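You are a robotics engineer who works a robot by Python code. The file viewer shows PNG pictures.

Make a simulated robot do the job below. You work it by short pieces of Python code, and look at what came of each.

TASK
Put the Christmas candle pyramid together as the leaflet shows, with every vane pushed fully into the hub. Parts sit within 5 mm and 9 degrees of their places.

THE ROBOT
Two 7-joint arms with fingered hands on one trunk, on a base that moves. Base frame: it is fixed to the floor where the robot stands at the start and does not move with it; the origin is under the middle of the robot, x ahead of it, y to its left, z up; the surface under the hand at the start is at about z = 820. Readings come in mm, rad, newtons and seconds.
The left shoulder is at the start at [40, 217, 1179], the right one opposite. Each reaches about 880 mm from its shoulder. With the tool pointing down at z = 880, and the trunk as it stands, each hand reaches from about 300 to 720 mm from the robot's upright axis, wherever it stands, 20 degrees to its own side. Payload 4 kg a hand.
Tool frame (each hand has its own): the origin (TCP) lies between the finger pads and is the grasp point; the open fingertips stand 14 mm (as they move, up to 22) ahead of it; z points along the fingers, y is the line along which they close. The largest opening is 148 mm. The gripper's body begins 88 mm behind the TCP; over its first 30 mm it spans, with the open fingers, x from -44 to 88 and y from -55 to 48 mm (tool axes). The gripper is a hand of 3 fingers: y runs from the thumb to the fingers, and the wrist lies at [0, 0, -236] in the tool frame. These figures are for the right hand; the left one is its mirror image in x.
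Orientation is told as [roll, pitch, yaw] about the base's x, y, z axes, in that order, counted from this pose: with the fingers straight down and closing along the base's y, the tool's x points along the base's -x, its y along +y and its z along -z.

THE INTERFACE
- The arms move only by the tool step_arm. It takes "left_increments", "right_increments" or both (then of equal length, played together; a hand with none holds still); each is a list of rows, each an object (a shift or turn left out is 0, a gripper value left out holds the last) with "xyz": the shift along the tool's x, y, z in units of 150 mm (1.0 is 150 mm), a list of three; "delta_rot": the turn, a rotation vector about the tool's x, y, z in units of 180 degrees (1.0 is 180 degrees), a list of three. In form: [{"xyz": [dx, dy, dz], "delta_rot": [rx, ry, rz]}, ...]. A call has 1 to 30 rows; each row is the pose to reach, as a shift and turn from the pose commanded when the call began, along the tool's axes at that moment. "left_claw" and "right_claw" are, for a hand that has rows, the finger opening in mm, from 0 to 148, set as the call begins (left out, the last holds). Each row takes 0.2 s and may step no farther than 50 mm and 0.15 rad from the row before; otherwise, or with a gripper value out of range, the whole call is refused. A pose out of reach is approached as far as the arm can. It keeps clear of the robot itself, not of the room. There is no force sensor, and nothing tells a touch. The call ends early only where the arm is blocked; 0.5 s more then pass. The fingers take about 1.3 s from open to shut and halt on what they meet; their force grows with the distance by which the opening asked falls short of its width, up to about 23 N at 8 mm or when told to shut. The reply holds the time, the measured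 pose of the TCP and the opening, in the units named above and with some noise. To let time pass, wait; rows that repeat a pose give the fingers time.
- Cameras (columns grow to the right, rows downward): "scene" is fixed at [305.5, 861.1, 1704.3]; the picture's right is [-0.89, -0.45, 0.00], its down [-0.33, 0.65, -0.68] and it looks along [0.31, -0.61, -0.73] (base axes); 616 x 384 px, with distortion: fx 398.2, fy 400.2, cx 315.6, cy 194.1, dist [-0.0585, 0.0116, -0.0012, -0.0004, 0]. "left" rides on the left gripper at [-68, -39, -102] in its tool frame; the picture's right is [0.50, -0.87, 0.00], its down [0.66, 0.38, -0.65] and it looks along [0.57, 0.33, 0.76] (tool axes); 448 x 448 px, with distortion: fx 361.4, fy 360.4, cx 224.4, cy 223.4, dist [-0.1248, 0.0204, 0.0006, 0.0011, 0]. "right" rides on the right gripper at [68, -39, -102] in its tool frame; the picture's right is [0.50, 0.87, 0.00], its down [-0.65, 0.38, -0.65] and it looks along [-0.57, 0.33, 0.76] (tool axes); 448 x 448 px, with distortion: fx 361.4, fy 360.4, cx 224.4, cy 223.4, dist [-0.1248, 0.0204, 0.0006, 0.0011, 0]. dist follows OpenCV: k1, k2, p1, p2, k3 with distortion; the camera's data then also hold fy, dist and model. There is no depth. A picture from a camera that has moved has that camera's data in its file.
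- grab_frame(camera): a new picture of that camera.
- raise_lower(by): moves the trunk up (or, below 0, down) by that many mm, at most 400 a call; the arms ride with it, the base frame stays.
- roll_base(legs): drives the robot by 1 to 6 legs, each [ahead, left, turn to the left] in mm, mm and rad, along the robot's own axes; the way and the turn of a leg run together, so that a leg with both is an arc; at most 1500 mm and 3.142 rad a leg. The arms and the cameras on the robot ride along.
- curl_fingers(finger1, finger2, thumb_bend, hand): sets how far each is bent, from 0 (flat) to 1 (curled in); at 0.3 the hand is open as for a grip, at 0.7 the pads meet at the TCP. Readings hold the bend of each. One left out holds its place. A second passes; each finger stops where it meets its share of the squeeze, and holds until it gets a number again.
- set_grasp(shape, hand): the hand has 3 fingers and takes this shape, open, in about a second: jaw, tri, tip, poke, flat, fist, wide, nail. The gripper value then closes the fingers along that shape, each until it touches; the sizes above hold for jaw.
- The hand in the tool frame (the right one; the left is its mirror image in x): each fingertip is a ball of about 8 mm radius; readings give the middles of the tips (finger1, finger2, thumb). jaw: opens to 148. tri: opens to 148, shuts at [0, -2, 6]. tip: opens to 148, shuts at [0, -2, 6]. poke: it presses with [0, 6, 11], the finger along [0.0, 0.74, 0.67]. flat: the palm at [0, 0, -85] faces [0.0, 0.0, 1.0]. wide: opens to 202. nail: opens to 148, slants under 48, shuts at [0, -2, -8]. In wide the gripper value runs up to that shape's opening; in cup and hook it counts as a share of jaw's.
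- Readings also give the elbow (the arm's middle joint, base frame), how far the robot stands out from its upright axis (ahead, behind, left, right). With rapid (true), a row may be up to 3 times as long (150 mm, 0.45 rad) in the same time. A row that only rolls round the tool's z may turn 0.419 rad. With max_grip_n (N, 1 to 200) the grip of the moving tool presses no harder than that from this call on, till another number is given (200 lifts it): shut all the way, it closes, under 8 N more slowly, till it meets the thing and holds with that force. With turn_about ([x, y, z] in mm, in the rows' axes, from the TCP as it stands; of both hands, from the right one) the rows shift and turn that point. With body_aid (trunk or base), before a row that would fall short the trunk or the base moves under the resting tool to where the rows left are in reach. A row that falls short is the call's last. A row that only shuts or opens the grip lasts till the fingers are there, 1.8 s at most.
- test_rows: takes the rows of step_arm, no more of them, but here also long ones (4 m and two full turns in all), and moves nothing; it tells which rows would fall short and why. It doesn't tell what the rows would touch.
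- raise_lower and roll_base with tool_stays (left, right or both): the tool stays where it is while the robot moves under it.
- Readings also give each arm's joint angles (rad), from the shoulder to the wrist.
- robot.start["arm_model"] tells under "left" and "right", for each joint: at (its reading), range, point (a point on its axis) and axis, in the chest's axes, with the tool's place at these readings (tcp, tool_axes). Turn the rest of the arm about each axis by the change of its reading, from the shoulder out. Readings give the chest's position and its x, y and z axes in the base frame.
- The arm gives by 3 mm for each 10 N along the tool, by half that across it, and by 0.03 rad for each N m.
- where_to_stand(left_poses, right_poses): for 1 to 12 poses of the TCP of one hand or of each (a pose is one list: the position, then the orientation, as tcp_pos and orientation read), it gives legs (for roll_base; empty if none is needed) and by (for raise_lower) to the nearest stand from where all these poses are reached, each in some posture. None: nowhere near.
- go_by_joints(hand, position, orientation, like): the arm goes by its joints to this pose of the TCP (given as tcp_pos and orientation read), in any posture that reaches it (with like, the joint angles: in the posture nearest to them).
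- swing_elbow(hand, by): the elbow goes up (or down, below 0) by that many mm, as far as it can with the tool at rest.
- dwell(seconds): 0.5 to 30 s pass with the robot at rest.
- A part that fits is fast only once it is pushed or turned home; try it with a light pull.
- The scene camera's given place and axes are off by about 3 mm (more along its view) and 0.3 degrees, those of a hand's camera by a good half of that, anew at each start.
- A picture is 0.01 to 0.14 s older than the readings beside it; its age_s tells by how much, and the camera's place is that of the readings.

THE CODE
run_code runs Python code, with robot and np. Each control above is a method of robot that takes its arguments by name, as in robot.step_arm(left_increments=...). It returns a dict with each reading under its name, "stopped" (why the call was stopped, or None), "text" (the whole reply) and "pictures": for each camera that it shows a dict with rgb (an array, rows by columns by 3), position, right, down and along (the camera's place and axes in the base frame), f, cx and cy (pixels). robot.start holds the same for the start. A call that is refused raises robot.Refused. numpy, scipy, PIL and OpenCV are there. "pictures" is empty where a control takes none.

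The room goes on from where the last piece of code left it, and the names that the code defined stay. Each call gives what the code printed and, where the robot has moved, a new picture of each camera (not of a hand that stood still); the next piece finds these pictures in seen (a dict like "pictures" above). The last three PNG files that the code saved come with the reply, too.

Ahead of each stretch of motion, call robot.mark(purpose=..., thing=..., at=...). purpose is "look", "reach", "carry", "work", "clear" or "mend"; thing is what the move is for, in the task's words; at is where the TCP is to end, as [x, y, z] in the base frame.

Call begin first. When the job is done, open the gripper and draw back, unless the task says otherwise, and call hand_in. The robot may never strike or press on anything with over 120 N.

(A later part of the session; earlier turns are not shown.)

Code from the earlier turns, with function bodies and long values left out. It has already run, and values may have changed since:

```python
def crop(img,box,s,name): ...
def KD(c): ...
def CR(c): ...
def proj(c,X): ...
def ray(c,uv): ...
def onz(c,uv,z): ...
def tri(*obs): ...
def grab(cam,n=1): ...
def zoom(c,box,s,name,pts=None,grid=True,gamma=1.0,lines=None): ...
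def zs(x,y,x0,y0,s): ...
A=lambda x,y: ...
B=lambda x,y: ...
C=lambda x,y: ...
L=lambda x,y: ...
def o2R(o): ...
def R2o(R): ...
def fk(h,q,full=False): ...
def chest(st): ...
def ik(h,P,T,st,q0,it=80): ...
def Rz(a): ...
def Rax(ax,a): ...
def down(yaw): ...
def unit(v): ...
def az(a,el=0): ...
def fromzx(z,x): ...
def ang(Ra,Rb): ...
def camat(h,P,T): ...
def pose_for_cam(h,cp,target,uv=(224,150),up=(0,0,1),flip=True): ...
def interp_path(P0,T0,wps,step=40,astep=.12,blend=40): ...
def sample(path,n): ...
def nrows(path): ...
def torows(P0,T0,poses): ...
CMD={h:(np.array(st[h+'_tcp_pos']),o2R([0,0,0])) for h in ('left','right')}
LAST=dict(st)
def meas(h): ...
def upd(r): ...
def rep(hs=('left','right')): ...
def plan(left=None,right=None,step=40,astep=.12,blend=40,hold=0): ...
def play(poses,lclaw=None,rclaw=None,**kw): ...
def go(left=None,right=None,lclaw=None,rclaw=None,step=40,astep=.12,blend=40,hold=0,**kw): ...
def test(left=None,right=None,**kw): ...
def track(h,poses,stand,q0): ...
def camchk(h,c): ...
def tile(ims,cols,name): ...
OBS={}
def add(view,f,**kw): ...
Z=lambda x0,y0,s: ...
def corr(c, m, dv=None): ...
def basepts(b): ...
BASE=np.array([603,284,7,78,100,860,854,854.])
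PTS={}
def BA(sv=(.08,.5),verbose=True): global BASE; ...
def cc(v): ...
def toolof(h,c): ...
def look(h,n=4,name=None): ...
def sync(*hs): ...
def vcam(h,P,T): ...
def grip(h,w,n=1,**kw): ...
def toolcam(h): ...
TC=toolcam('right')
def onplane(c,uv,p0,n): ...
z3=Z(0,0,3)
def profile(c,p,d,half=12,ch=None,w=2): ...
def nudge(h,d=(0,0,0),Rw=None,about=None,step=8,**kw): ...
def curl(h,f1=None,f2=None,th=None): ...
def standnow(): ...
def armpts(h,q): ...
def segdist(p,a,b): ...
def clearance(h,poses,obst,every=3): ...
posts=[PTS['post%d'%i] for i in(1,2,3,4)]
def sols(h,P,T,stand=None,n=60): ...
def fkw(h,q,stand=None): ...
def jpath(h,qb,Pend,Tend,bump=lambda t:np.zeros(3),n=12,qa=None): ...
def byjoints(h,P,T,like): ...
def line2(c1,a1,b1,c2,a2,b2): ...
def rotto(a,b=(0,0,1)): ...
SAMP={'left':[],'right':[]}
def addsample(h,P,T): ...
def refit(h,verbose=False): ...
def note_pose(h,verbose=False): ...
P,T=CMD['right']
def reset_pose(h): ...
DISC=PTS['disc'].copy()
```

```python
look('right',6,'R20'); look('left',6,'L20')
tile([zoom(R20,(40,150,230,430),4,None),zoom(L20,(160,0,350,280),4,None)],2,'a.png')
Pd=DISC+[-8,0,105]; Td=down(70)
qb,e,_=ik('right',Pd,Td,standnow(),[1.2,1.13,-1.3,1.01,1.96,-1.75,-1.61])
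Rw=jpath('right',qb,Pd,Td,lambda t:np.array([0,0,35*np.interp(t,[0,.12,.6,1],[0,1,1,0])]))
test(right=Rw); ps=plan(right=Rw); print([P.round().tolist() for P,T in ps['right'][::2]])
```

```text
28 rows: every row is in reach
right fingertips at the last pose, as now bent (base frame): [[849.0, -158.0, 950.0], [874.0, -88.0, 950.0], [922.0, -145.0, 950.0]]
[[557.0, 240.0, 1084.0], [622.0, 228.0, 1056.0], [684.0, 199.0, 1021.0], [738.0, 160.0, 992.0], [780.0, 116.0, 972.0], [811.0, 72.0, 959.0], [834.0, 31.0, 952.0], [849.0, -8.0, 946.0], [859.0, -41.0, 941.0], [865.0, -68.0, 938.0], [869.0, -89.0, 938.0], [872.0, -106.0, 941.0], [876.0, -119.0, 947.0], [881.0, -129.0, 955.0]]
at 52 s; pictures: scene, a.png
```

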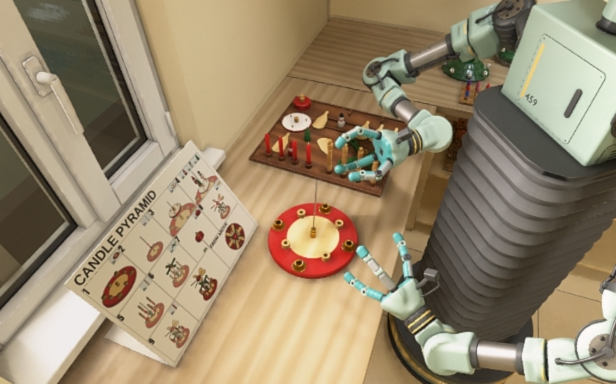

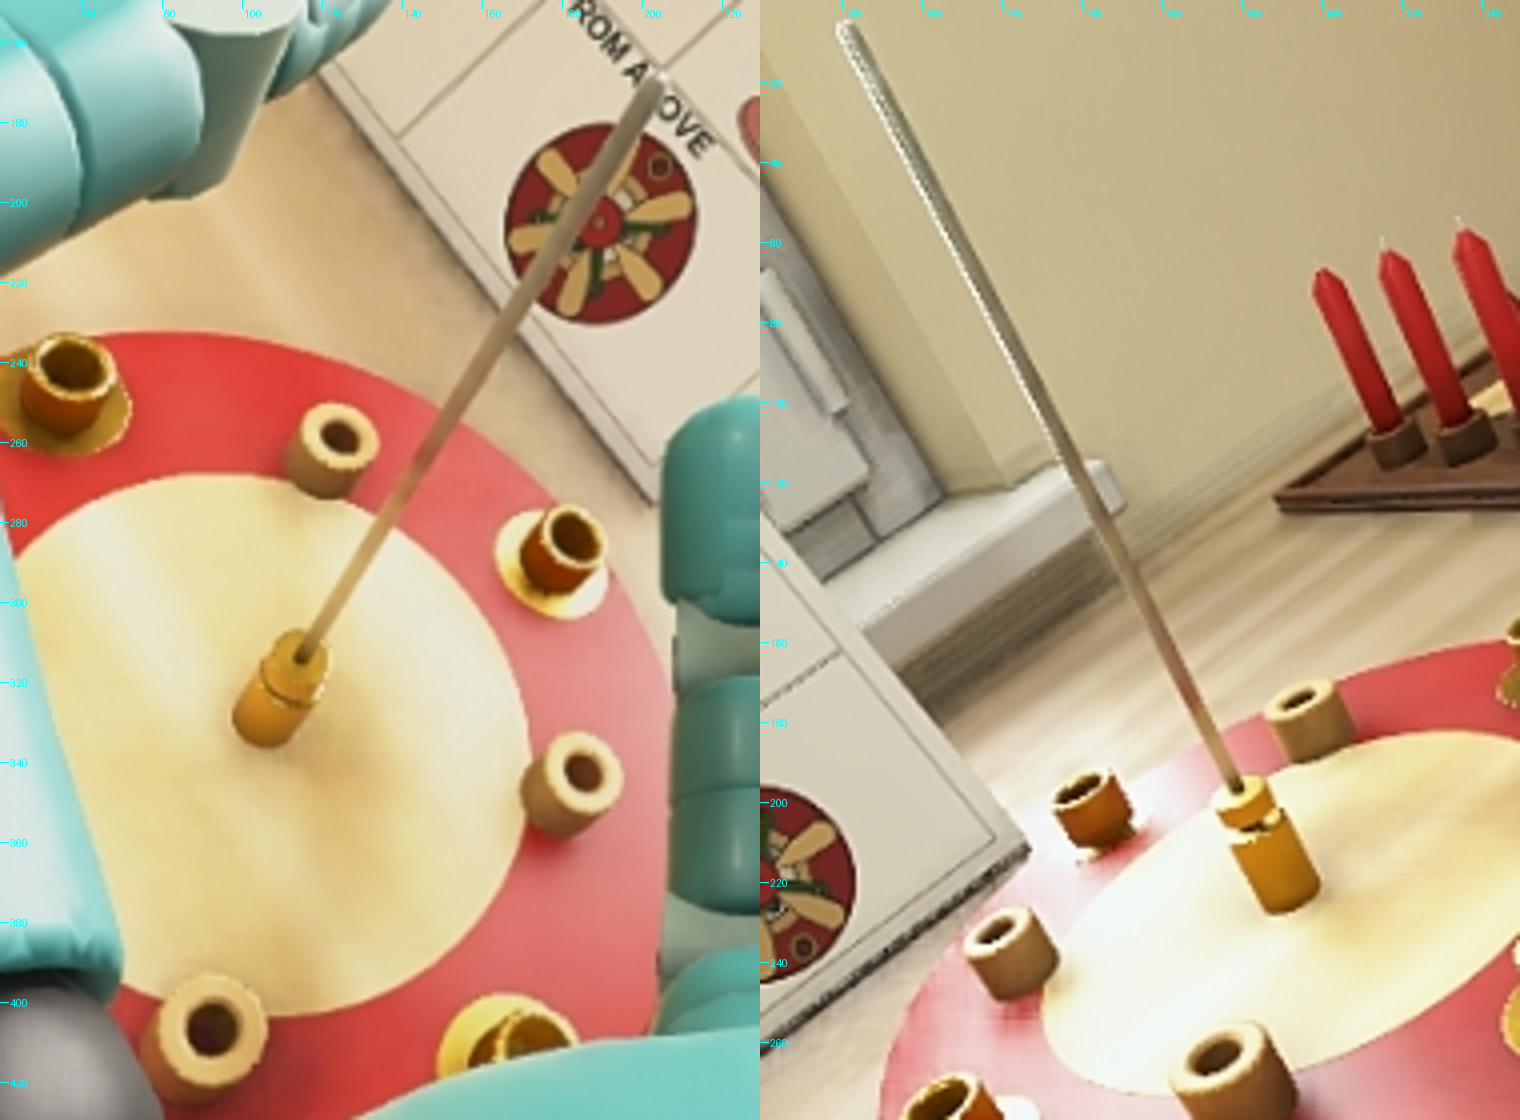

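```python
zr=Z(40,150,4); zl=lambda x,y:zs(x-760,y,160,0,4)
add('R20',zr,cs_d=(74,367),ps_c=(339,436),cs_b=(573,535),ps_b=(583,772),ps_a=(212,1028),stop=(660,78),ctop=(301,658))
add('L20',zl,ps_b=(1299,698),cs_b=(1083,788),ps_c=(995,932),ps_d=(1214,1055),stop=(846,24),ctop=(1240,789),leafc=(1030,848))
BA(sv=(.12,.9)); print(PTS['stop'],PTS['ctop'])
def handpts(h,P,T,w=148):
    ws=[w]*3 if np.isscalar(w) else w; S=[]; sx=1 if h=='right' else -1
    for a,wi in zip((30,150,270),ws):
        r=8+wi/2; u=az(a)*[sx,1,1]
        ch=[(r,6,8.5),(np.interp(r,[5,25,82],[24,42,88]),np.interp(r,[5,25,82],[-8,-9,-16]),10),(np.interp(r,[5,25,82],[42,54,76]),np.interp(r,[5,82],[-40,-50]),11.5),(36,-92,13)]
        for A_,B_ in zip(ch[:-1],ch[1:]):
            for t in np.linspace(0,1,4,endpoint=False):
                v=np.array(A_)*(1-t)+np.array(B_)*t; S.append([*(u*v[0]+[0,0,v[1]]),v[2]])
    for z,r in((-125,42),(-145,44),(-175,40),(-205,40),(-236,48)): S.append([0,0,z,r])
    S.append([sx*72,-42,-110,20]); S.append([sx*55,-32,-135,15])
    S=np.array(S); return np.c_[S[:,:3]@T.T+P,S[:,3]]
def rod(a,b,r,n=None):
    a,b=np.array(a,float),np.array(b,float); n=n or max(2,int(np.linalg.norm(b-a)/6)+1); return np.c_[np.linspace(a,b,n),np.full(n,r)]
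OB={'shaft':rod(PTS['ctop'],PTS['stop'],2)}
for i in(1,2,3,4): OB['post%d'%i]=rod(PTS['post%d'%i]-[0,0,125],PTS['post%d'%i]-[0,0,4],8)
cd=(PTS['cand4']-PTS['cand3']); 
for i in(1,2,3,4): p=PTS['cand4']-(4-i)*cd; OB['cand%d'%i]=rod(p-[0,0,90],p,6)
def mind(A_,B_): return (np.linalg.norm(A_[:,None,:3]-B_[None,:,:3],axis=2)-A_[:,None,3]-B_[None,:,3]).min()
def sweep(h,poses,w=148,held=None,skip=(),extra=None):
    obs=dict(OB); obs.update(extra or {}); out={}
    for i,(P,T) in enumerate(poses):
        H=handpts(h,P,T,w)
        if held is not None: H=np.r_[H,np.c_[held[:,:3]@T.T+P,held[:,3]]]
        for k,o in obs.items():
            if k in skip: continue
            d=mind(H,o)
            if k not in out or d<out[k][0]: out[k]=(round(d,1),i)
    print('closest',sorted(out.items(),key=lambda x:x[1][0])[:5],'of',len(poses))
Rw=jpath('right',qb,Pd,Td,lambda t:np.array([0,-40*np.interp(t,[0,.1,.3,1],[0,1,1,0]),np.interp(t,[0,.1,.3,.6,1],[0,55,100,85,0])]))
test(right=Rw); ps=plan(right=Rw); sweep('right',ps['right'],70); print([P.round().tolist() for P,T in ps['right'][::2]])
```

```text
scene [ 0.33  0.13  0.3  -0.01  1.46  5.25] +- [0.11 0.11 0.13 2.42 2.28 3.02]
right [ 0.12 -0.03 -0.17 -1.23  1.46 -2.86] +- [0.11 0.11 0.11 0.78 0.81 0.95]
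left [ 0.01 -0.07  0.07 -0.32  0.72  0.27] +- [0.11 0.11 0.11 0.97 1.19 1.18]
base [605.1  291.2    6.92  78.3  100.   859.63 853.36 853.49] +- [0.84 0.8  0.11 0.25 0.32 1.16 1.15 1.15]
S0 rms 0.21 dv None []
R0 rms 0.24 dv [ 0.04 -0.05  0.01  0.57  0.09  0.97] []
R1 rms 0.21 dv [-0.   -0.03  0.   -0.44 -0.47  0.33] []
R2 rms 0.16 dv [ 0.03 -0.04 -0.01 -0.16  0.15 -0.42] []
L2 rms 0.14 dv [-0.02  0.06 -0.02 -0.03 -0.05 -0.18] []
R3 rms 0.17 dv [-0.01  0.   -0.02  0.07 -0.14 -0.29] []
R13 rms 0.39 dv [ 0.03  0.02 -0.11 -0.46  0.64  0.14] []
L13 rms 0.19 dv [ 0.01 -0.02 -0.03  0.31 -0.34  0.21] []
R20 rms 0.2 dv [-0.   -0.02  0.04  0.42 -0.41 -0.31] []
L20 rms 0.25 dv [-0.02 -0.01  0.05 -0.27  0.57 -0.14] []
[ 595.09  290.45 1052.4 ] [603.58 290.82 870.4 ]
28 rows: every row is in reach
right fingertips at the last pose, as now bent (base frame): [[849.0, -158.0, 950.0], [874.0, -88.0, 950.0], [922.0, -145.0, 950.0]]
closest [('post4', (np.float64(54.2), 8)), ('cand2', (np.float64(54.4), 10)), ('shaft', (np.float64(56.2), 1)), ('cand1', (np.float64(57.8), 9)), ('cand3', (np.float64(70.4), 11))] of 28
[[556.0, 233.0, 1089.0], [618.0, 193.0, 1084.0], [681.0, 160.0, 1068.0], [735.0, 123.0, 1053.0], [778.0, 83.0, 1034.0], [810.0, 43.0, 1017.0], [833.0, 5.0, 1005.0], [849.0, -29.0, 995.0], [859.0, -59.0, 982.0], [865.0, -83.0, 971.0], [869.0, -100.0, 963.0], [872.0, -114.0, 958.0], [876.0, -123.0, 955.0], [881.0, -129.0, 956.0]]
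at 52 s; pictures: scene
```

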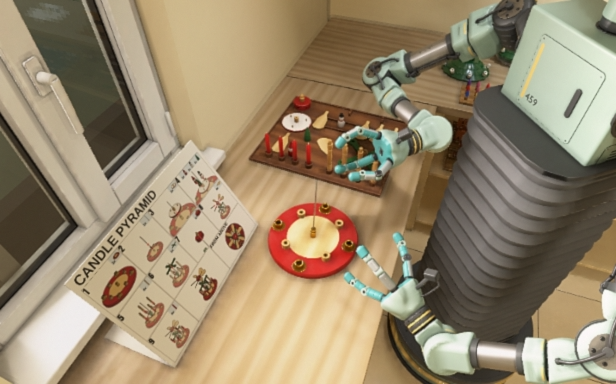

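```python
robot.mark(purpose='reach',thing='turntable disc',at=Pd.tolist())
go(right=Rw,rclaw=90); rep(['right']); note_pose('right',True)
look('right',6,'R21')
zoom(R21,(0,0,448,330),3,'a.png',pts=[proj(R21,PTS[k]) for k in('disc','peg1','peg2','peg3','tree','cand4','cand3','v6tip')])
```

```text
right tcp [ 882.8 -131.2  956.2] err [ 0.97 -1.05 -0.3 ] rot err [-0.09  0.09  0.19] w 89.3 q [0.834, 1.044, -0.592, 1.025, 1.782, -2.011, -1.552]
t 58.8 base [115.1, -37.3, 0.791] chest [120.7, -35.1, 1302.7]
right cam-cmd [ 0.6  -0.57  0.36] [0.18 0.11 0.17] read-cmd [ 0.97 -1.05 -0.3 ]
at 59 s; pictures: scene, right, a.png
```

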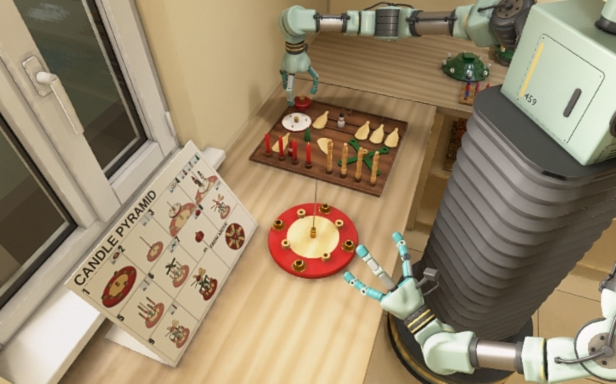

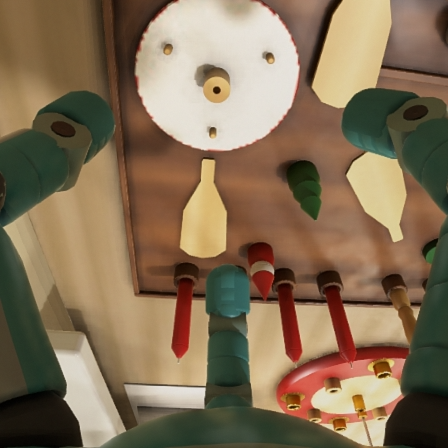

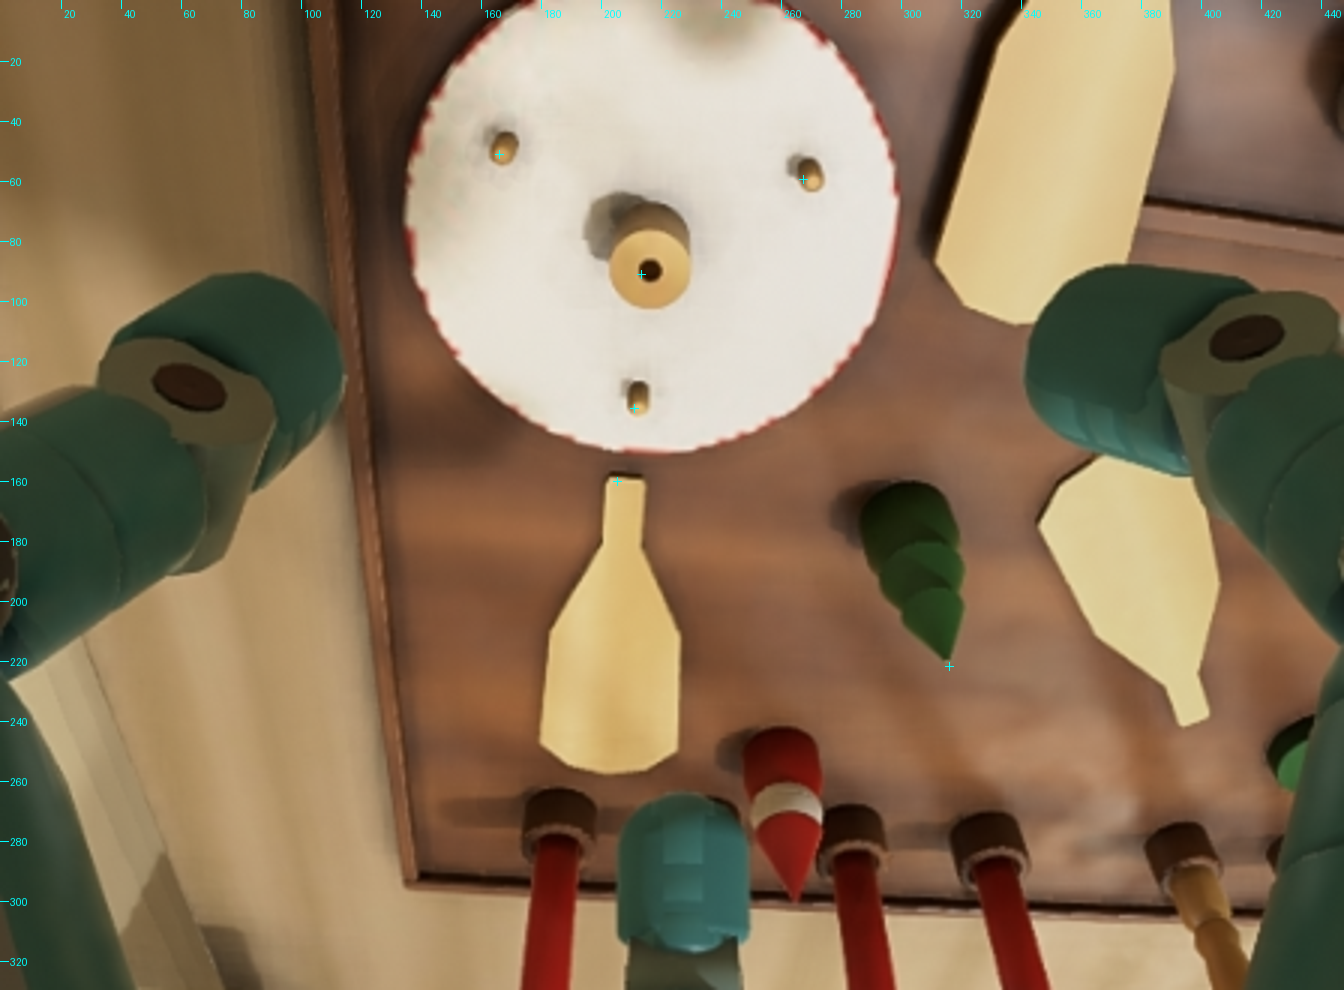

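```python
add('R21',z3,disc=(650,270),peg1=(813,180),peg2=(503,153),peg3=(638,404),tree=(947,660),v6tip=(626,478),santa=(797,903),v5tip=(1195,721),v5a=(1038,524),v5b=(1097,637),v5c=(1220,585))
add('R0',C,santa=(761,1188),v5tip=(825,880),v5a=(600,946),v5b=(690,930),v5c=(682,860))
add('R21',lambda x,y:(x,y),cand4=(178.7,359))
BA(sv=(.12,.9))
for k in('disc','peg1','peg2','peg3','tree','santa','v6tip','v5tip','v5a','v5b','v5c'): print(k,PTS[k])
c=cc('R21'); DISC=PTS['disc'].copy()
def circ(c,C_,r,n=48,R=np.eye(3)):
    t=np.linspace(0,2*np.pi,n+1); return proj(c,np.array(C_)+r*(np.c_[np.cos(t),np.sin(t),0*t]@R.T))
from scipy.optimize import least_squares as ls
rim=[z3(*p) for p in [(408,215),(455,352),(560,431),(660,452),(780,422),(868,330),(897,190),(855,82),(460,60)]]
def fr(x): return [np.linalg.norm(onz(c,p,x[0])[:2]-DISC[:2])-x[1] for p in rim]
s=ls(fr,[833,47]); print('plate top z, r',s.x,np.round(s.fun,1))
print('boss r',[np.linalg.norm(onz(c,z3(*p),DISC[2])-DISC).round(2) for p in [(609,270),(691,270),(650,309),(650,230)]],'hole',np.linalg.norm(onz(c,z3(662,270),DISC[2])-onz(c,z3(638,270),DISC[2])))
```

```text
scene [ 0.33  0.09  0.28 -0.69  1.45  6.1 ] +- [0.11 0.11 0.12 2.3  2.25 2.79]
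right [ 0.11 -0.03 -0.2  -1.39  1.56 -2.46] +- [0.11 0.1  0.1  0.74 0.77 0.88]
left [-0.02 -0.08  0.06 -0.32  0.66  0.63] +- [0.11 0.11 0.11 0.96 1.14 1.15]
base [605.15 291.06   6.89  78.22  99.91 859.81 853.54 853.67] +- [0.7  0.75 0.1  0.23 0.29 1.03 1.02 1.02]
S0 rms 0.22 dv None []
R0 rms 0.35 dv [ 0.05 -0.05  0.02  0.2  -0.14  1.19] [('v5b', [0.9, 1.7])]
R1 rms 0.22 dv [-0.01 -0.03  0.   -0.52 -0.59  0.39] []
R2 rms 0.16 dv [ 0.03 -0.03 -0.01 -0.14  0.16 -0.33] []
L2 rms 0.13 dv [-0.02  0.05 -0.03 -0.06 -0.03 -0.2 ] []
R3 rms 0.16 dv [-0.01  0.01 -0.02  0.05 -0.18 -0.21] []
R13 rms 0.4 dv [ 0.02  0.01 -0.12 -0.42  0.45  0.22] []
L13 rms 0.19 dv [ 0.01 -0.02 -0.03  0.32 -0.36  0.22] []
R20 rms 0.2 dv [-0.02 -0.03  0.04  0.43 -0.57 -0.17] []
L20 rms 0.25 dv [-0.02 -0.01  0.05 -0.21  0.55 -0.15] []
R21 rms 0.17 dv [-0.02 -0.01 -0.05  0.26  0.72 -0.59] []
disc [ 888.68 -130.29  852.01]
peg1 [ 859.7  -150.38  841.67]
peg2 [ 920.18 -145.02  840.76]
peg3 [885.85 -95.51 841.14]
tree [812.19 -67.21 881.85]
santa [823.29  22.16 882.19]
v6tip [885.09 -69.06 829.44]
v5tip [702.51 -15.7  829.33]
v5a [778.65 -73.92 828.79]
v5b [750.64 -45.65 833.94]
v5c [720.36 -64.84 828.8 ]
plate top z, r [833.89  51.15] [-0.4 -0.4 -0.9 -0.1  1.   0.5  0.4 -0.3  0. ]
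boss r [np.float64(7.99), np.float64(8.06), np.float64(8.02), np.float64(8.02)] hole 4.696598084755049
at 59 s; pictures: none, as the robot has not moved
```

```python
del OBS[('R21','v5b')],OBS[('R0','v5b')]
Pg=DISC.copy(); Pg[2]=852.2
robot.mark(purpose='reach',thing='turntable disc',at=Pg.tolist())
go(right=[(Pg+[0,0,35],Td,25),(Pg,Td,12)],rclaw=32,blend=15); note_pose('right',True)
look('right',4,'R22')
grip('right',0,max_grip_n=10)
look('right',4,'R23')
tile([zoom(c,(120,90,330,300),3,None,pts=[proj(c,DISC),proj(TC,[0,0,0.2])]) for c in(R22,R23)],2,'a.png')
```

```text
right cam-cmd [-0.55 -0.08  2.06] [0.1  0.14 0.21] read-cmd [-0.08  0.79  1.4 ]
right width 9.2 [[11.2, 7.0, 5.7], [-9.9, 5.8, 5.6], [0.4, -12.3, 5.7]] [0.67, 0.68, 0.67] t 62.0
at 62 s; pictures: scene, right, a.png
```

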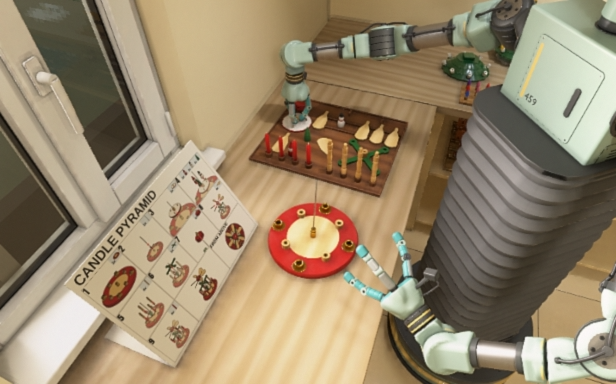

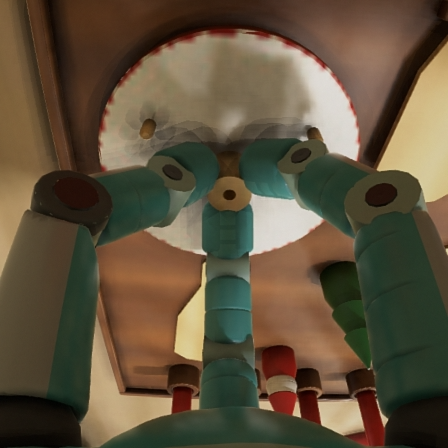

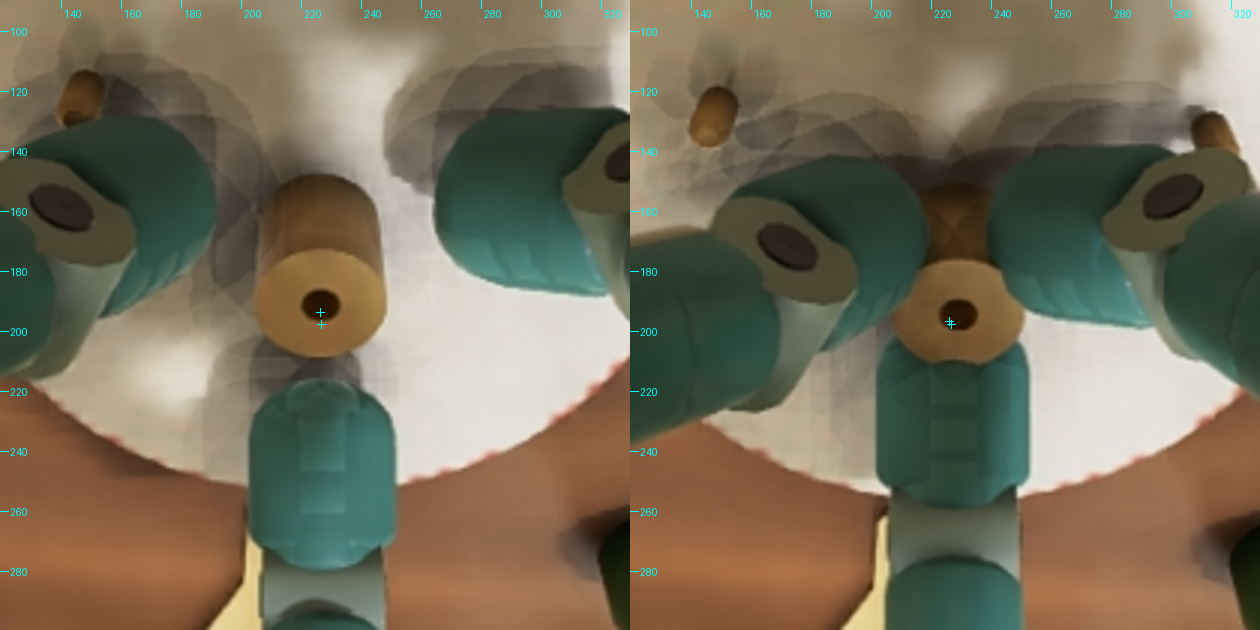

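```python
print('w89',[(round(X@az(a),1),round(X[2],1)) for a,X in [(30,onplane(TC,z3(1247,338),az(-60)*8,az(-60))),(270,onplane(TC,z3(189,388),az(0)*8,az(0)))]])
p=np.array([82,6.])
for v,Lk in ((340,22.5),(394,36)):
    d=ray(TC,(227,v)); ts=np.arange(100,220,.2); X=TC['position']+ts[:,None]*d; rz=np.c_[X@az(150),X[:,2]]
    e=np.linalg.norm(rz-p,axis=1)-Lk; i=np.where(np.diff(np.sign(e))!=0)[0]; print(rz[i],e.min()); 
    if len(i): p=rz[i[np.argmin(rz[i,1])]]
AX=np.array([BASE[0],BASE[1],0.])
def left_support(z,a=168,pitch=0,rr=19):
    zt=az(a+180,pitch); T=fromzx(zt,az(a-90)); return AX+rr*az(a)+[0,0,z]-T@np.array([0,-82,6.]),T
Pl,Tl=left_support(932,pitch=3); print(Pl,Tl)
Pm=(CMD['left'][0]+Pl)/2
Lw=[(Pl-70*Tl[:,2],Tl),(Pl,Tl,25)]
test(left=Lw+[(Pl-[0,0,74],Tl),(Pl-[0,0,74]-70*Tl[:,2],Tl)]); ps=plan(left=Lw); sweep('left',ps['left']); clearance('left',ps['left'],posts,5)
c=vcam('left',Pl,Tl); print(c['position'],proj(c,PTS['stop']),proj(c,PTS['ctop']),proj(c,AX+[0,0,945]))
```

```text
w89 [(np.float64(65.2), np.float64(-12.4)), (np.float64(57.5), np.float64(-14.7))]
[[ 72.39 -14.49]
 [104.3    4.64]] -9.863874554998288
[[ 57.03 -47.16]
 [106.32 -26.11]] -11.990136155111191
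[ 576.51  297.15 1013.57] [[ 0.21 -0.05  0.98]
 [ 0.98  0.01 -0.21]
 [ 0.    1.    0.05]]
21 rows: every row is in reach
left fingertips at the last pose, as now bent (base frame): [[498.0, 241.0, 977.0], [528.0, 380.0, 978.0], [520.0, 309.0, 855.0]]
closest [('shaft', (np.float64(4.4), 17)), ('post2', (np.float64(204.5), 17)), ('post1', (np.float64(206.6), 17)), ('post3', (np.float64(209.7), 17)), ('post4', (np.float64(223.9), 17))] of 18
0 q [ 0.7   0.66 -1.38  1.27 -2.59 -1.06 -0.69] err 0.0 elbow [  -9.  427. 1073.] wrist [221. 471. 920.] clr 420
5 q [ 0.66  0.67 -1.27  1.48 -2.82 -0.67 -1.31] err 0.0 elbow [ -15.  424. 1070.] wrist [241. 439. 960.] clr 387
10 q [ 0.62  0.62 -1.19  1.64 -2.83 -0.31 -2.09] err 0.1 elbow [  -8.  412. 1057.] wrist [262. 394. 988.] clr 351
15 q [ 0.59  0.45 -1.1   1.61 -2.83 -0.1  -2.67] err 0.0 elbow [  40.  380. 1030.] wrist [ 316.  353. 1000.] clr 308
17 q [ 0.64  0.37 -1.11  1.53 -2.83 -0.1  -2.67] err 0.1 elbow [  70.  374. 1031.] wrist [ 346.  346. 1001.] clr 296
[464.97 252.45 970.02] [145.66 200.39] [612.94 -12.62] [393.19  81.51]
at 62 s; pictures: scene
```

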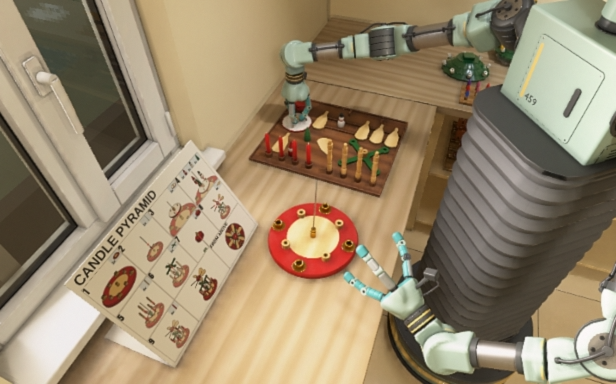

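```python
robot.mark(purpose='carry',thing='turntable disc',at=[665,215,1095])
nudge('right',[-3,0,45],step=14); note_pose('right',True); print(LAST['right_fingertips'])
look('right',4,'R24')
print(np.abs(R24['rgb'][150:215,205:250].astype(int)-R23['rgb'][150:215,205:250]).mean())
tile([zoom(c,(80,10,380,300),2,None) for c in(R23,R24)],2,'a.png')
```

```text
right cam-cmd [-2.13  0.05  0.69] [0.03 0.01 0.11] read-cmd [-0.96 -0.35  0.07]
[[12.0, 6.0, 6.1], [-9.9, 5.8, 5.6], [0.4, -12.3, 5.7]]
9.98005698005698
at 63 s; pictures: scene, right, a.png
```

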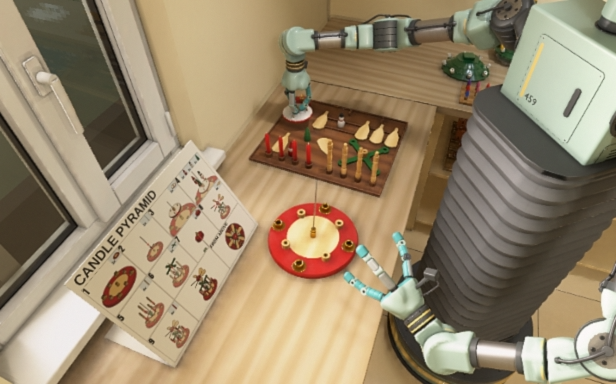

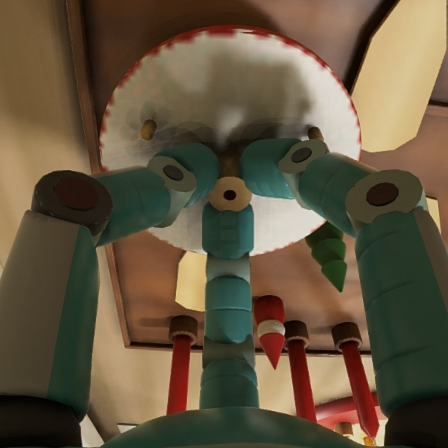

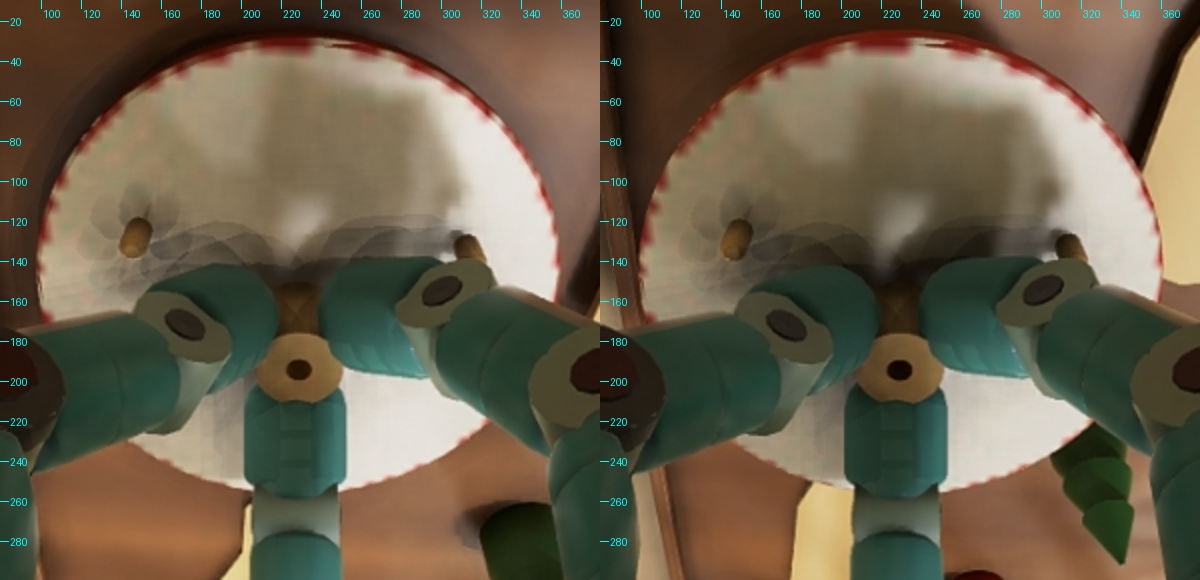

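```python
ST=PTS['stop'].copy()
for off in [(55,-62),(60,-70),(45,-70),(65,-55)]:
    P=ST+[off[0],off[1],41]; c=vcam('right',P,Td); print(off,proj(c,ST),proj(c,ST-[0,0,20]))
def left_support(z,a=168,pitch=0,rr=19,rt=67):
    zt=az(a+180,pitch); T=fromzx(zt,az(a-90)); return AX+rr*az(a)+[0,0,z]-T@np.array([0,-rt,6.]),T
Pl,Tl=left_support(934,rr=21)
Lw=[(Pl-60*Tl[:,2],Tl),(Pl,Tl,20)]
P1=ST+[58,-66,41]
Rw=[([860,-90,1010],Td,35),([740,110,1094],Td),(P1,Td,30)]
held=np.r_[np.c_[[46*az(a)+[0,0,24] for a in range(0,360,15)],np.full(24,6)]]
ps=plan(left=Lw,right=Rw,blend=70); sweep('left',ps['left'],[148,148,118]); sweep('right',ps['right'],10,held)
print(min(mind(handpts('left',*a),np.r_[handpts('right',*b,10),np.c_[held[:,:3]@b[1].T+b[0],held[:,3]]]) for a,b in zip(ps['left'],ps['right'])))
r=test(left=Lw,right=Rw,blend=70)
if 'every row' in r['text']:
    robot.mark(purpose='carry',thing='turntable disc',at=P1.tolist())
    curl('left',th=.38)
    play(ps); rep(); note_pose('right',True); note_pose('left',True); print(LAST['left_fingertips'])
    look('right',6,'R25'); look('left',6,'L25')
    zoom(R25,(0,0,448,448),3,'a.png',pts=[proj(R25,ST)]); zoom(L25,(0,0,448,448),3,'b.png',pts=[proj(L25,ST)])
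```

```text
(55, -62) [301.72 252.73] [296.49 229.72]
(60, -70) [305.54 262.97] [300.23 239.9 ]
(45, -70) [281.34 260.17] [277.53 237.03]
(65, -55) [322.13 246.25] [315.45 223.39]
closest [('shaft', (np.float64(6.3), 18)), ('post2', (np.float64(197.7), 18)), ('post1', (np.float64(200.6), 18)), ('post3', (np.float64(202.1), 18)), ('post4', (np.float64(215.9), 18))] of 19
closest [('shaft', (np.float64(37.3), 18)), ('cand3', (np.float64(88.6), 6)), ('cand2', (np.float64(89.3), 6)), ('post4', (np.float64(93.1), 9)), ('cand1', (np.float64(97.3), 7))] of 19
31.942774580504548
19 rows: every row is in reach
left fingertips at the last pose, as now bent (base frame): [[571.0, 226.0, 1042.0], [600.0, 365.0, 1042.0], [586.0, 295.0, 919.0]]
right fingertips at the last pose, as now bent (base frame): [[644.0, 216.0, 1086.0], [651.0, 236.0, 1086.0], [665.0, 221.0, 1086.0]]
left width 115.7 [[-71.7, 40.8, 6.2], [71.3, 41.5, 6.0], [0.3, -69.0, 5.2]] [0.3, 0.3, 0.35] t 64.8
left tcp [ 579.  297. 1002.] err [0.26 0.32 1.  ] rot err [-0.12 -0.28 -0.1 ] w 113.0 q [0.648, 0.375, -1.133, 1.546, -2.735, -0.04, -2.798]
right tcp [ 651.8  224.7 1091.7] err [-1.35  0.42 -1.63] rot err [-0.16  0.06 -0.39] w 10.8 q [1.396, 0.543, -1.176, 1.477, 2.258, -2.353, -0.246]
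t 69.2 base [115.1, -37.3, 0.791] chest [119.5, -35.5, 1303.7]
right cam-cmd [-0.38  1.89 -1.59] [ 0.04 -0.07 -0.37] read-cmd [-1.35  0.42 -1.63]
left cam-cmd [-1.14 -1.42 -1.78] [ 0.   -0.11  0.05] read-cmd [0.26 0.32 1.  ]
[[-71.7, 40.8, 6.2], [71.3, 41.5, 6.0], [0.4, -65.9, 4.1]]
at 69 s; pictures: scene, right, left, a.png, b.png
```

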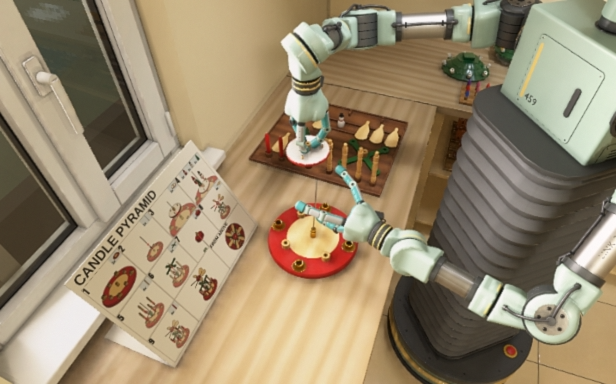

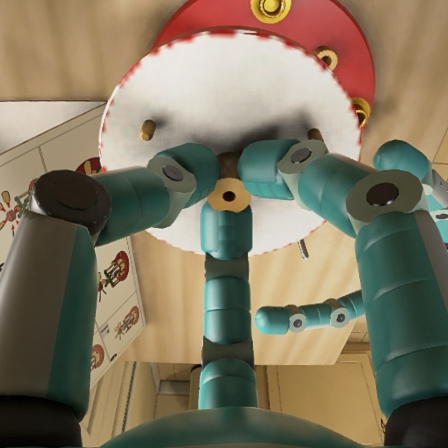

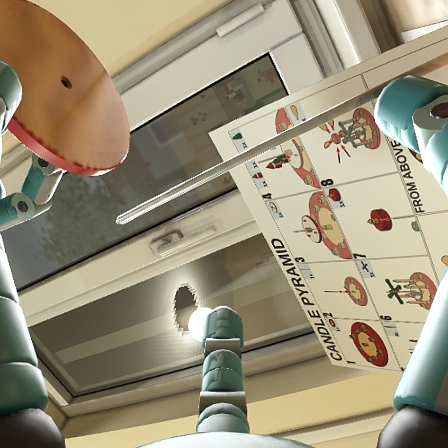

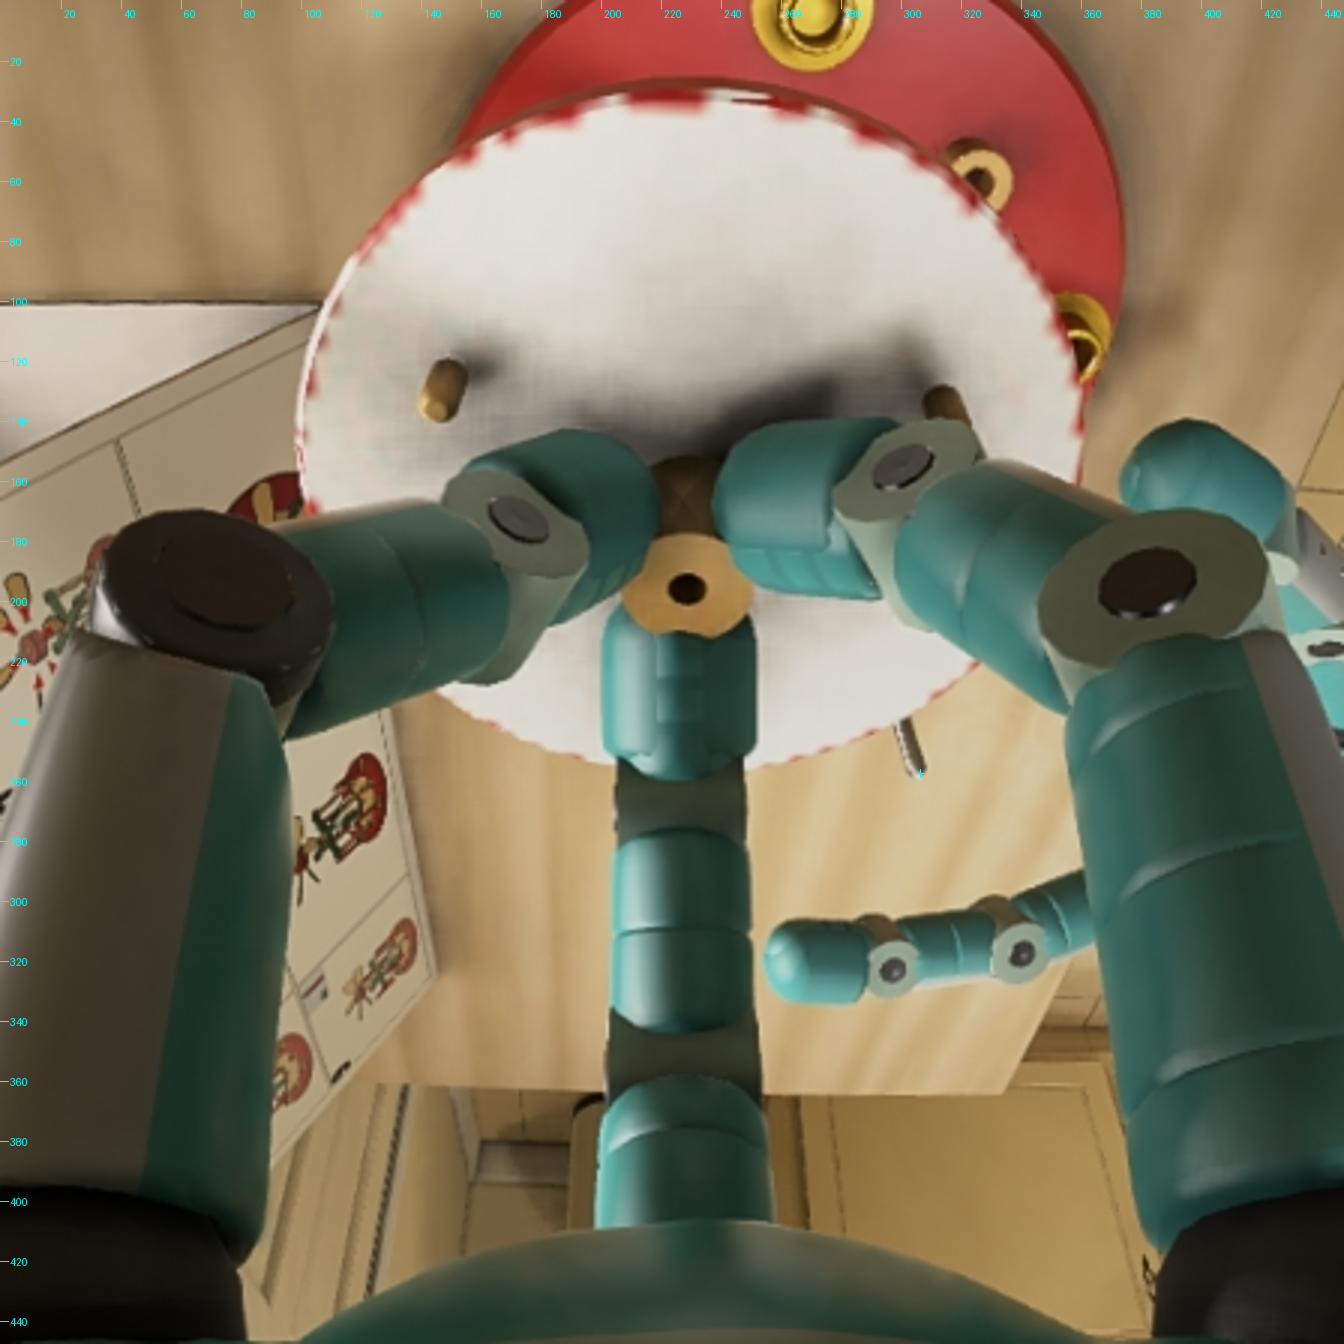

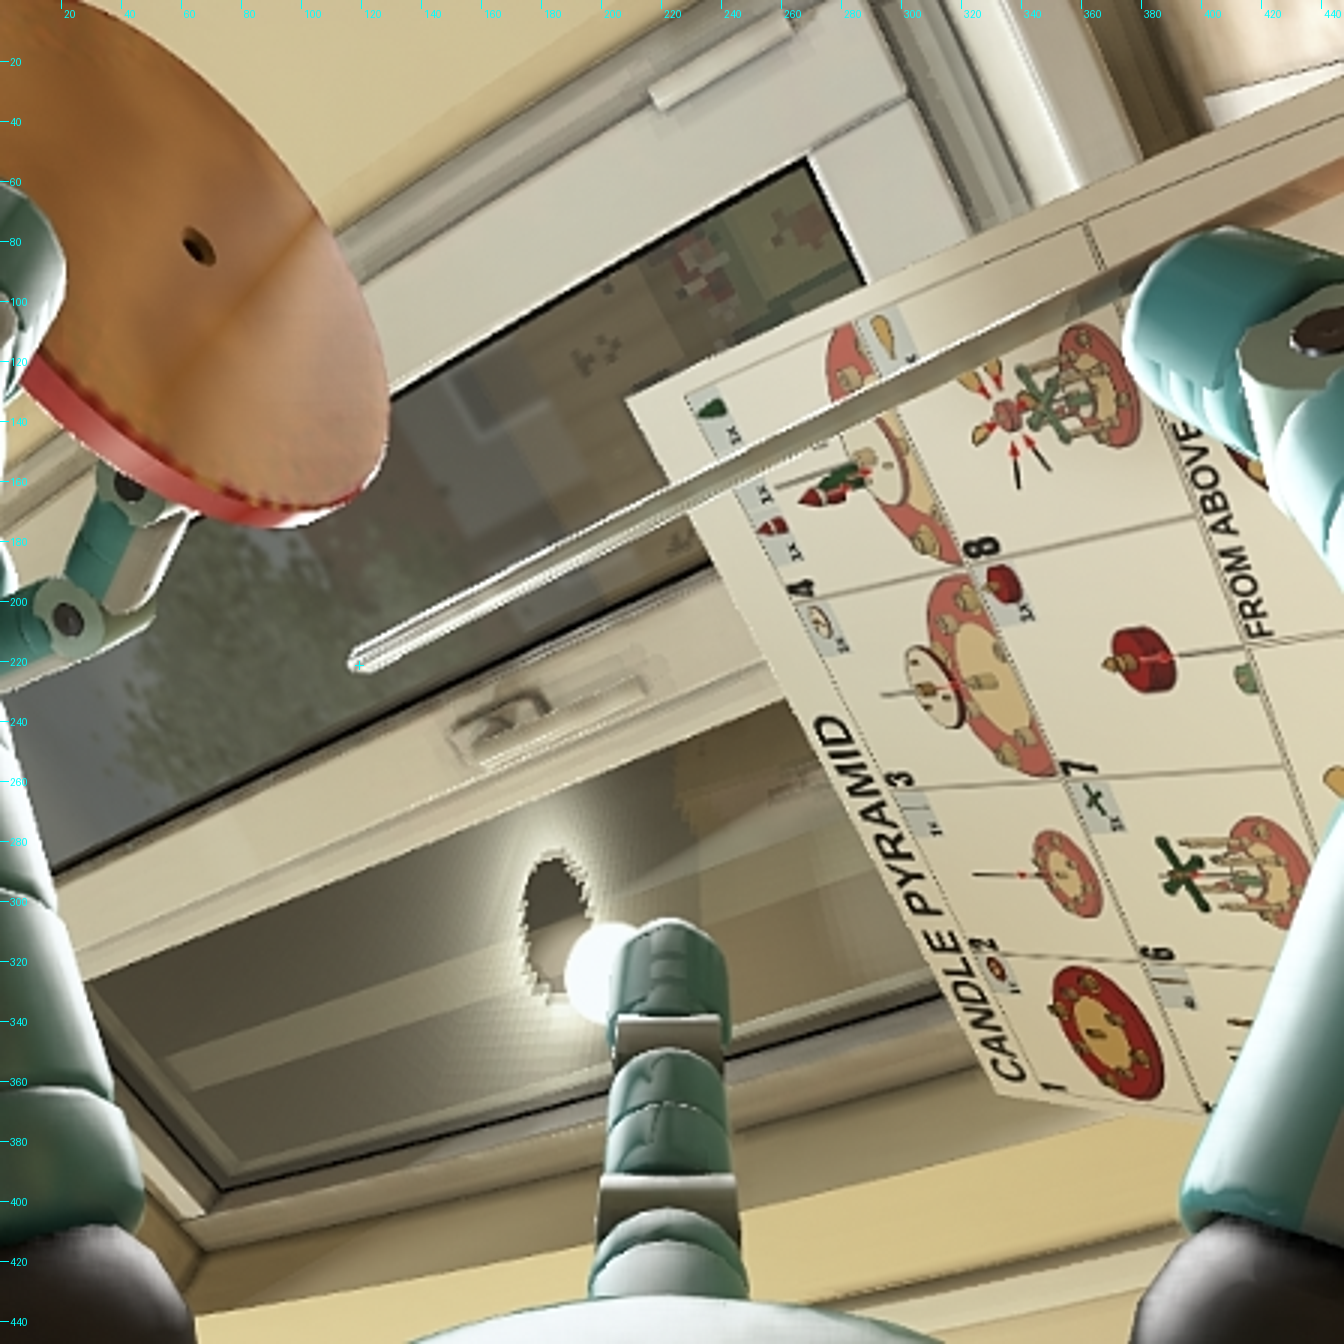

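```python
def edgefit(c,C_,r,R=np.eye(3),n=72,half=4,mask=None):
    """strongest colour edges near a projected circle -> list of pixel points"""
    uv=circ(c,C_,r,n,R)[:-1]; out=[]
    for i,p in enumerate(uv):
        if not(6<p[0]<442 and 6<p[1]<442): continue
        if mask is not None and not mask(p): continue
        t=uv[(i+1)%n]-uv[i-1]; nn=unit([t[1],-t[0]]); tt,o=profile(c,p,nn,half,w=1)
        g=np.linalg.norm(np.gradient(o,axis=0),axis=1); g=np.convolve(g,np.ones(5)/5,'same'); k=np.argmax(g[3:-3])+3
        if g[k]>2: out.append(p+tt[k]*nn)
    return np.array(out)
def withimg(c,src): c=dict(c); c['rgb']=src['rgb']; return c
Rv=withimg(vcam('right',*CMD['right']),R25); Lv=withimg(vcam('left',*CMD['left']),L25)
st_,e=tri((Rv,z3(917,769)),(Lv,z3(353,660))); print('shaft top',st_,e)
P,T=CMD['right']
bt=onplane(Rv,z3(686,589),P+T@[0,0,1.5],T[:,2]); print('boss top',bt,T.T@(bt-P))
uh=onz(Lv,z3(199,247),bt[2]-26); print('under hole by left at that z',uh, 'closest to axis',tri((Lv,z3(199,247)),(dict(Rv,position=bt+[0,0,100],right=np.array([1,0,0]),down=np.array([0,-1,0]),along=np.array([0,0,-1.])),(224.4,223.4))))
el=edgefit(Lv,bt-[0,0,26],52,half=6,mask=lambda p:p[0]>30 and p[1]<150)
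er=edgefit(Rv,bt-[0,0,18],52,half=5,mask=lambda p:(p[1]>225 and (150<p[0]<198 or 255<p[0]<320)))
zoom(Lv,(0,0,200,240),4,'a.png',pts=el,lines=[circ(Lv,bt-[0,0,26],52),circ(Lv,bt-[0,0,26],3.5)])
zoom(Rv,(80,10,380,280),3,'b.png',pts=er,lines=[circ(Rv,bt-[0,0,18],52),circ(Rv,bt,8)])
```

```text
shaft top [ 594.87  289.27 1052.47] [[0.9, 1.3], [1.1, -1.9]]
boss top [ 653.02  225.   1091.38] [-0.24  0.25  1.5 ]
under hole by left at that z [ 648.3   225.28 1065.38] closest to axis (array([ 652.99,  224.8 , 1068.  ]), [[0.2, 0.3], [-0.1, 0.6]])
at 69 s; pictures: a.png, b.png
```

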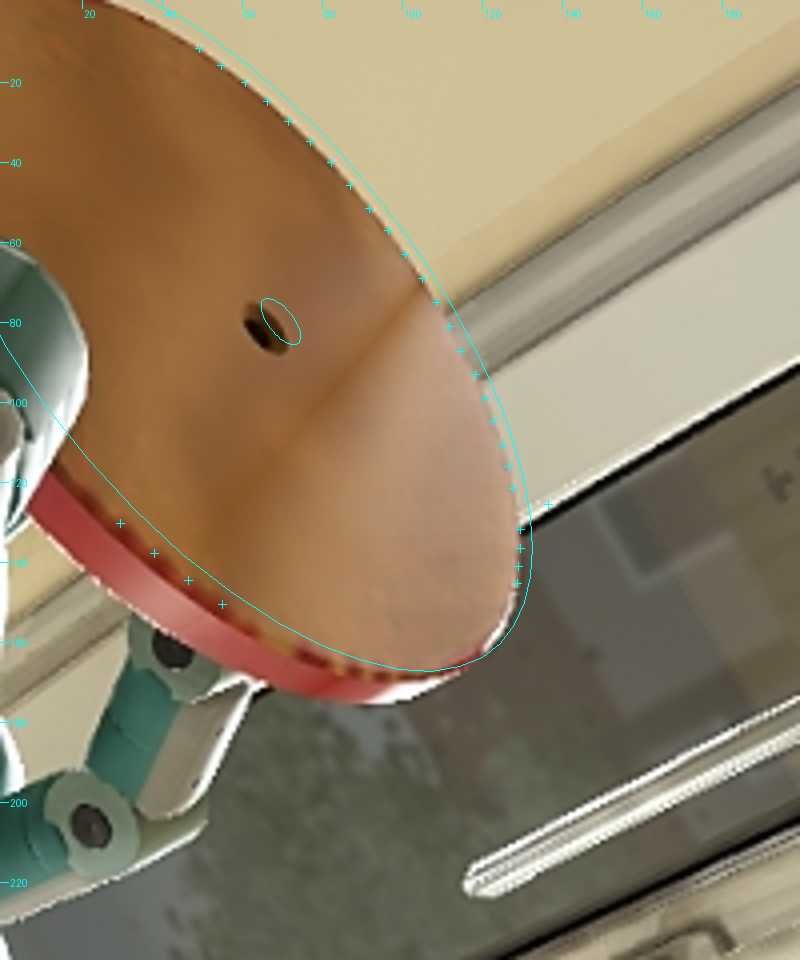

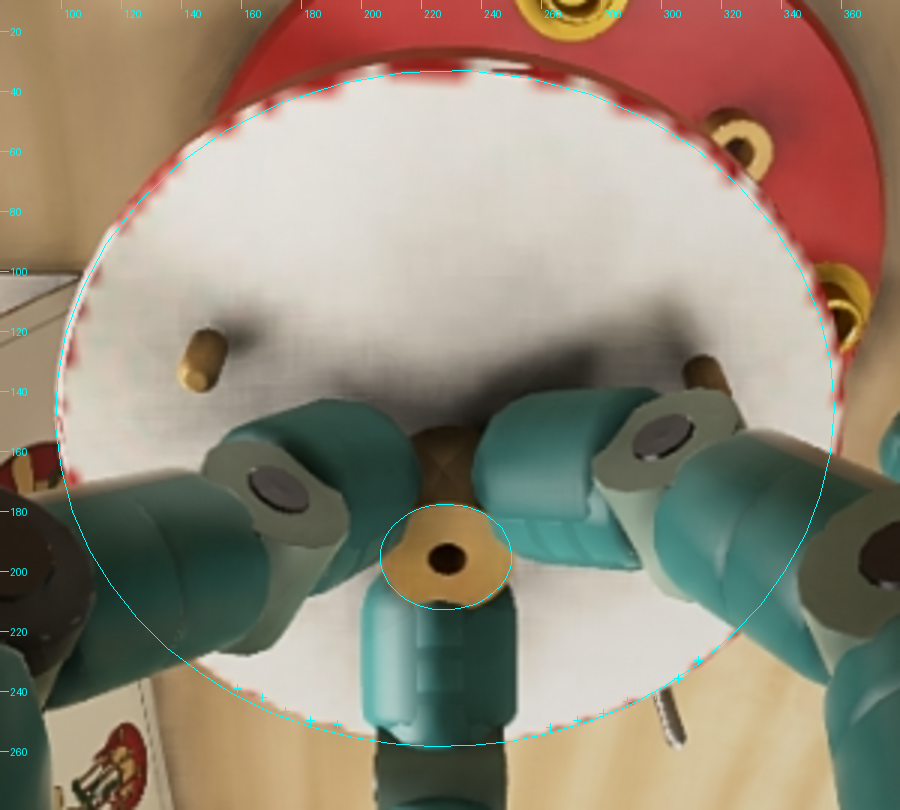

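```python
def xy2(c1,p1,c2,p2):
    d1,d2=ray(c1,p1),ray(c2,p2); t=np.linalg.solve(np.c_[d1[:2],-d2[:2]],(c2['position']-c1['position'])[:2])
    a=c1['position']+t[0]*d1; b=c2['position']+t[1]*d2; return a[:2],a[2],b[2]
s_xy,s_zr,s_zl=xy2(Rv,z3(917,770),Lv,z3(353,660)); h_xy,h_zr,h_zl=xy2(Rv,z3(686,589),Lv,z3(199,247))
print('shaft',s_xy,s_zr,s_zl,'hole',h_xy,h_zr,h_zl)
dz=-(h_zl-s_zl)+6
nudge('right',[*(s_xy-h_xy),dz],step=20); note_pose('right',True)
look('right',6,'R26'); look('left',6,'L26')
Lv=withimg(vcam('left',*CMD['left']),L26)
zoom(Lv,(70,180,160,260),12,'a.png',pts=[proj(Lv,[*s_xy,s_zl+k]) for k in(-10,0,3,6,9)])
```

```text
shaft [594.99 289.84] 1051.1281941114826 1053.5906416904174 hole [653.1  224.58] 1091.9617644312095 1068.074993064165
right cam-cmd [1.27 3.42 0.65] [-0.03  0.09 -0.16] read-cmd [-0.16  3.15 -0.1 ]
at 71 s; pictures: scene, right, a.png
```

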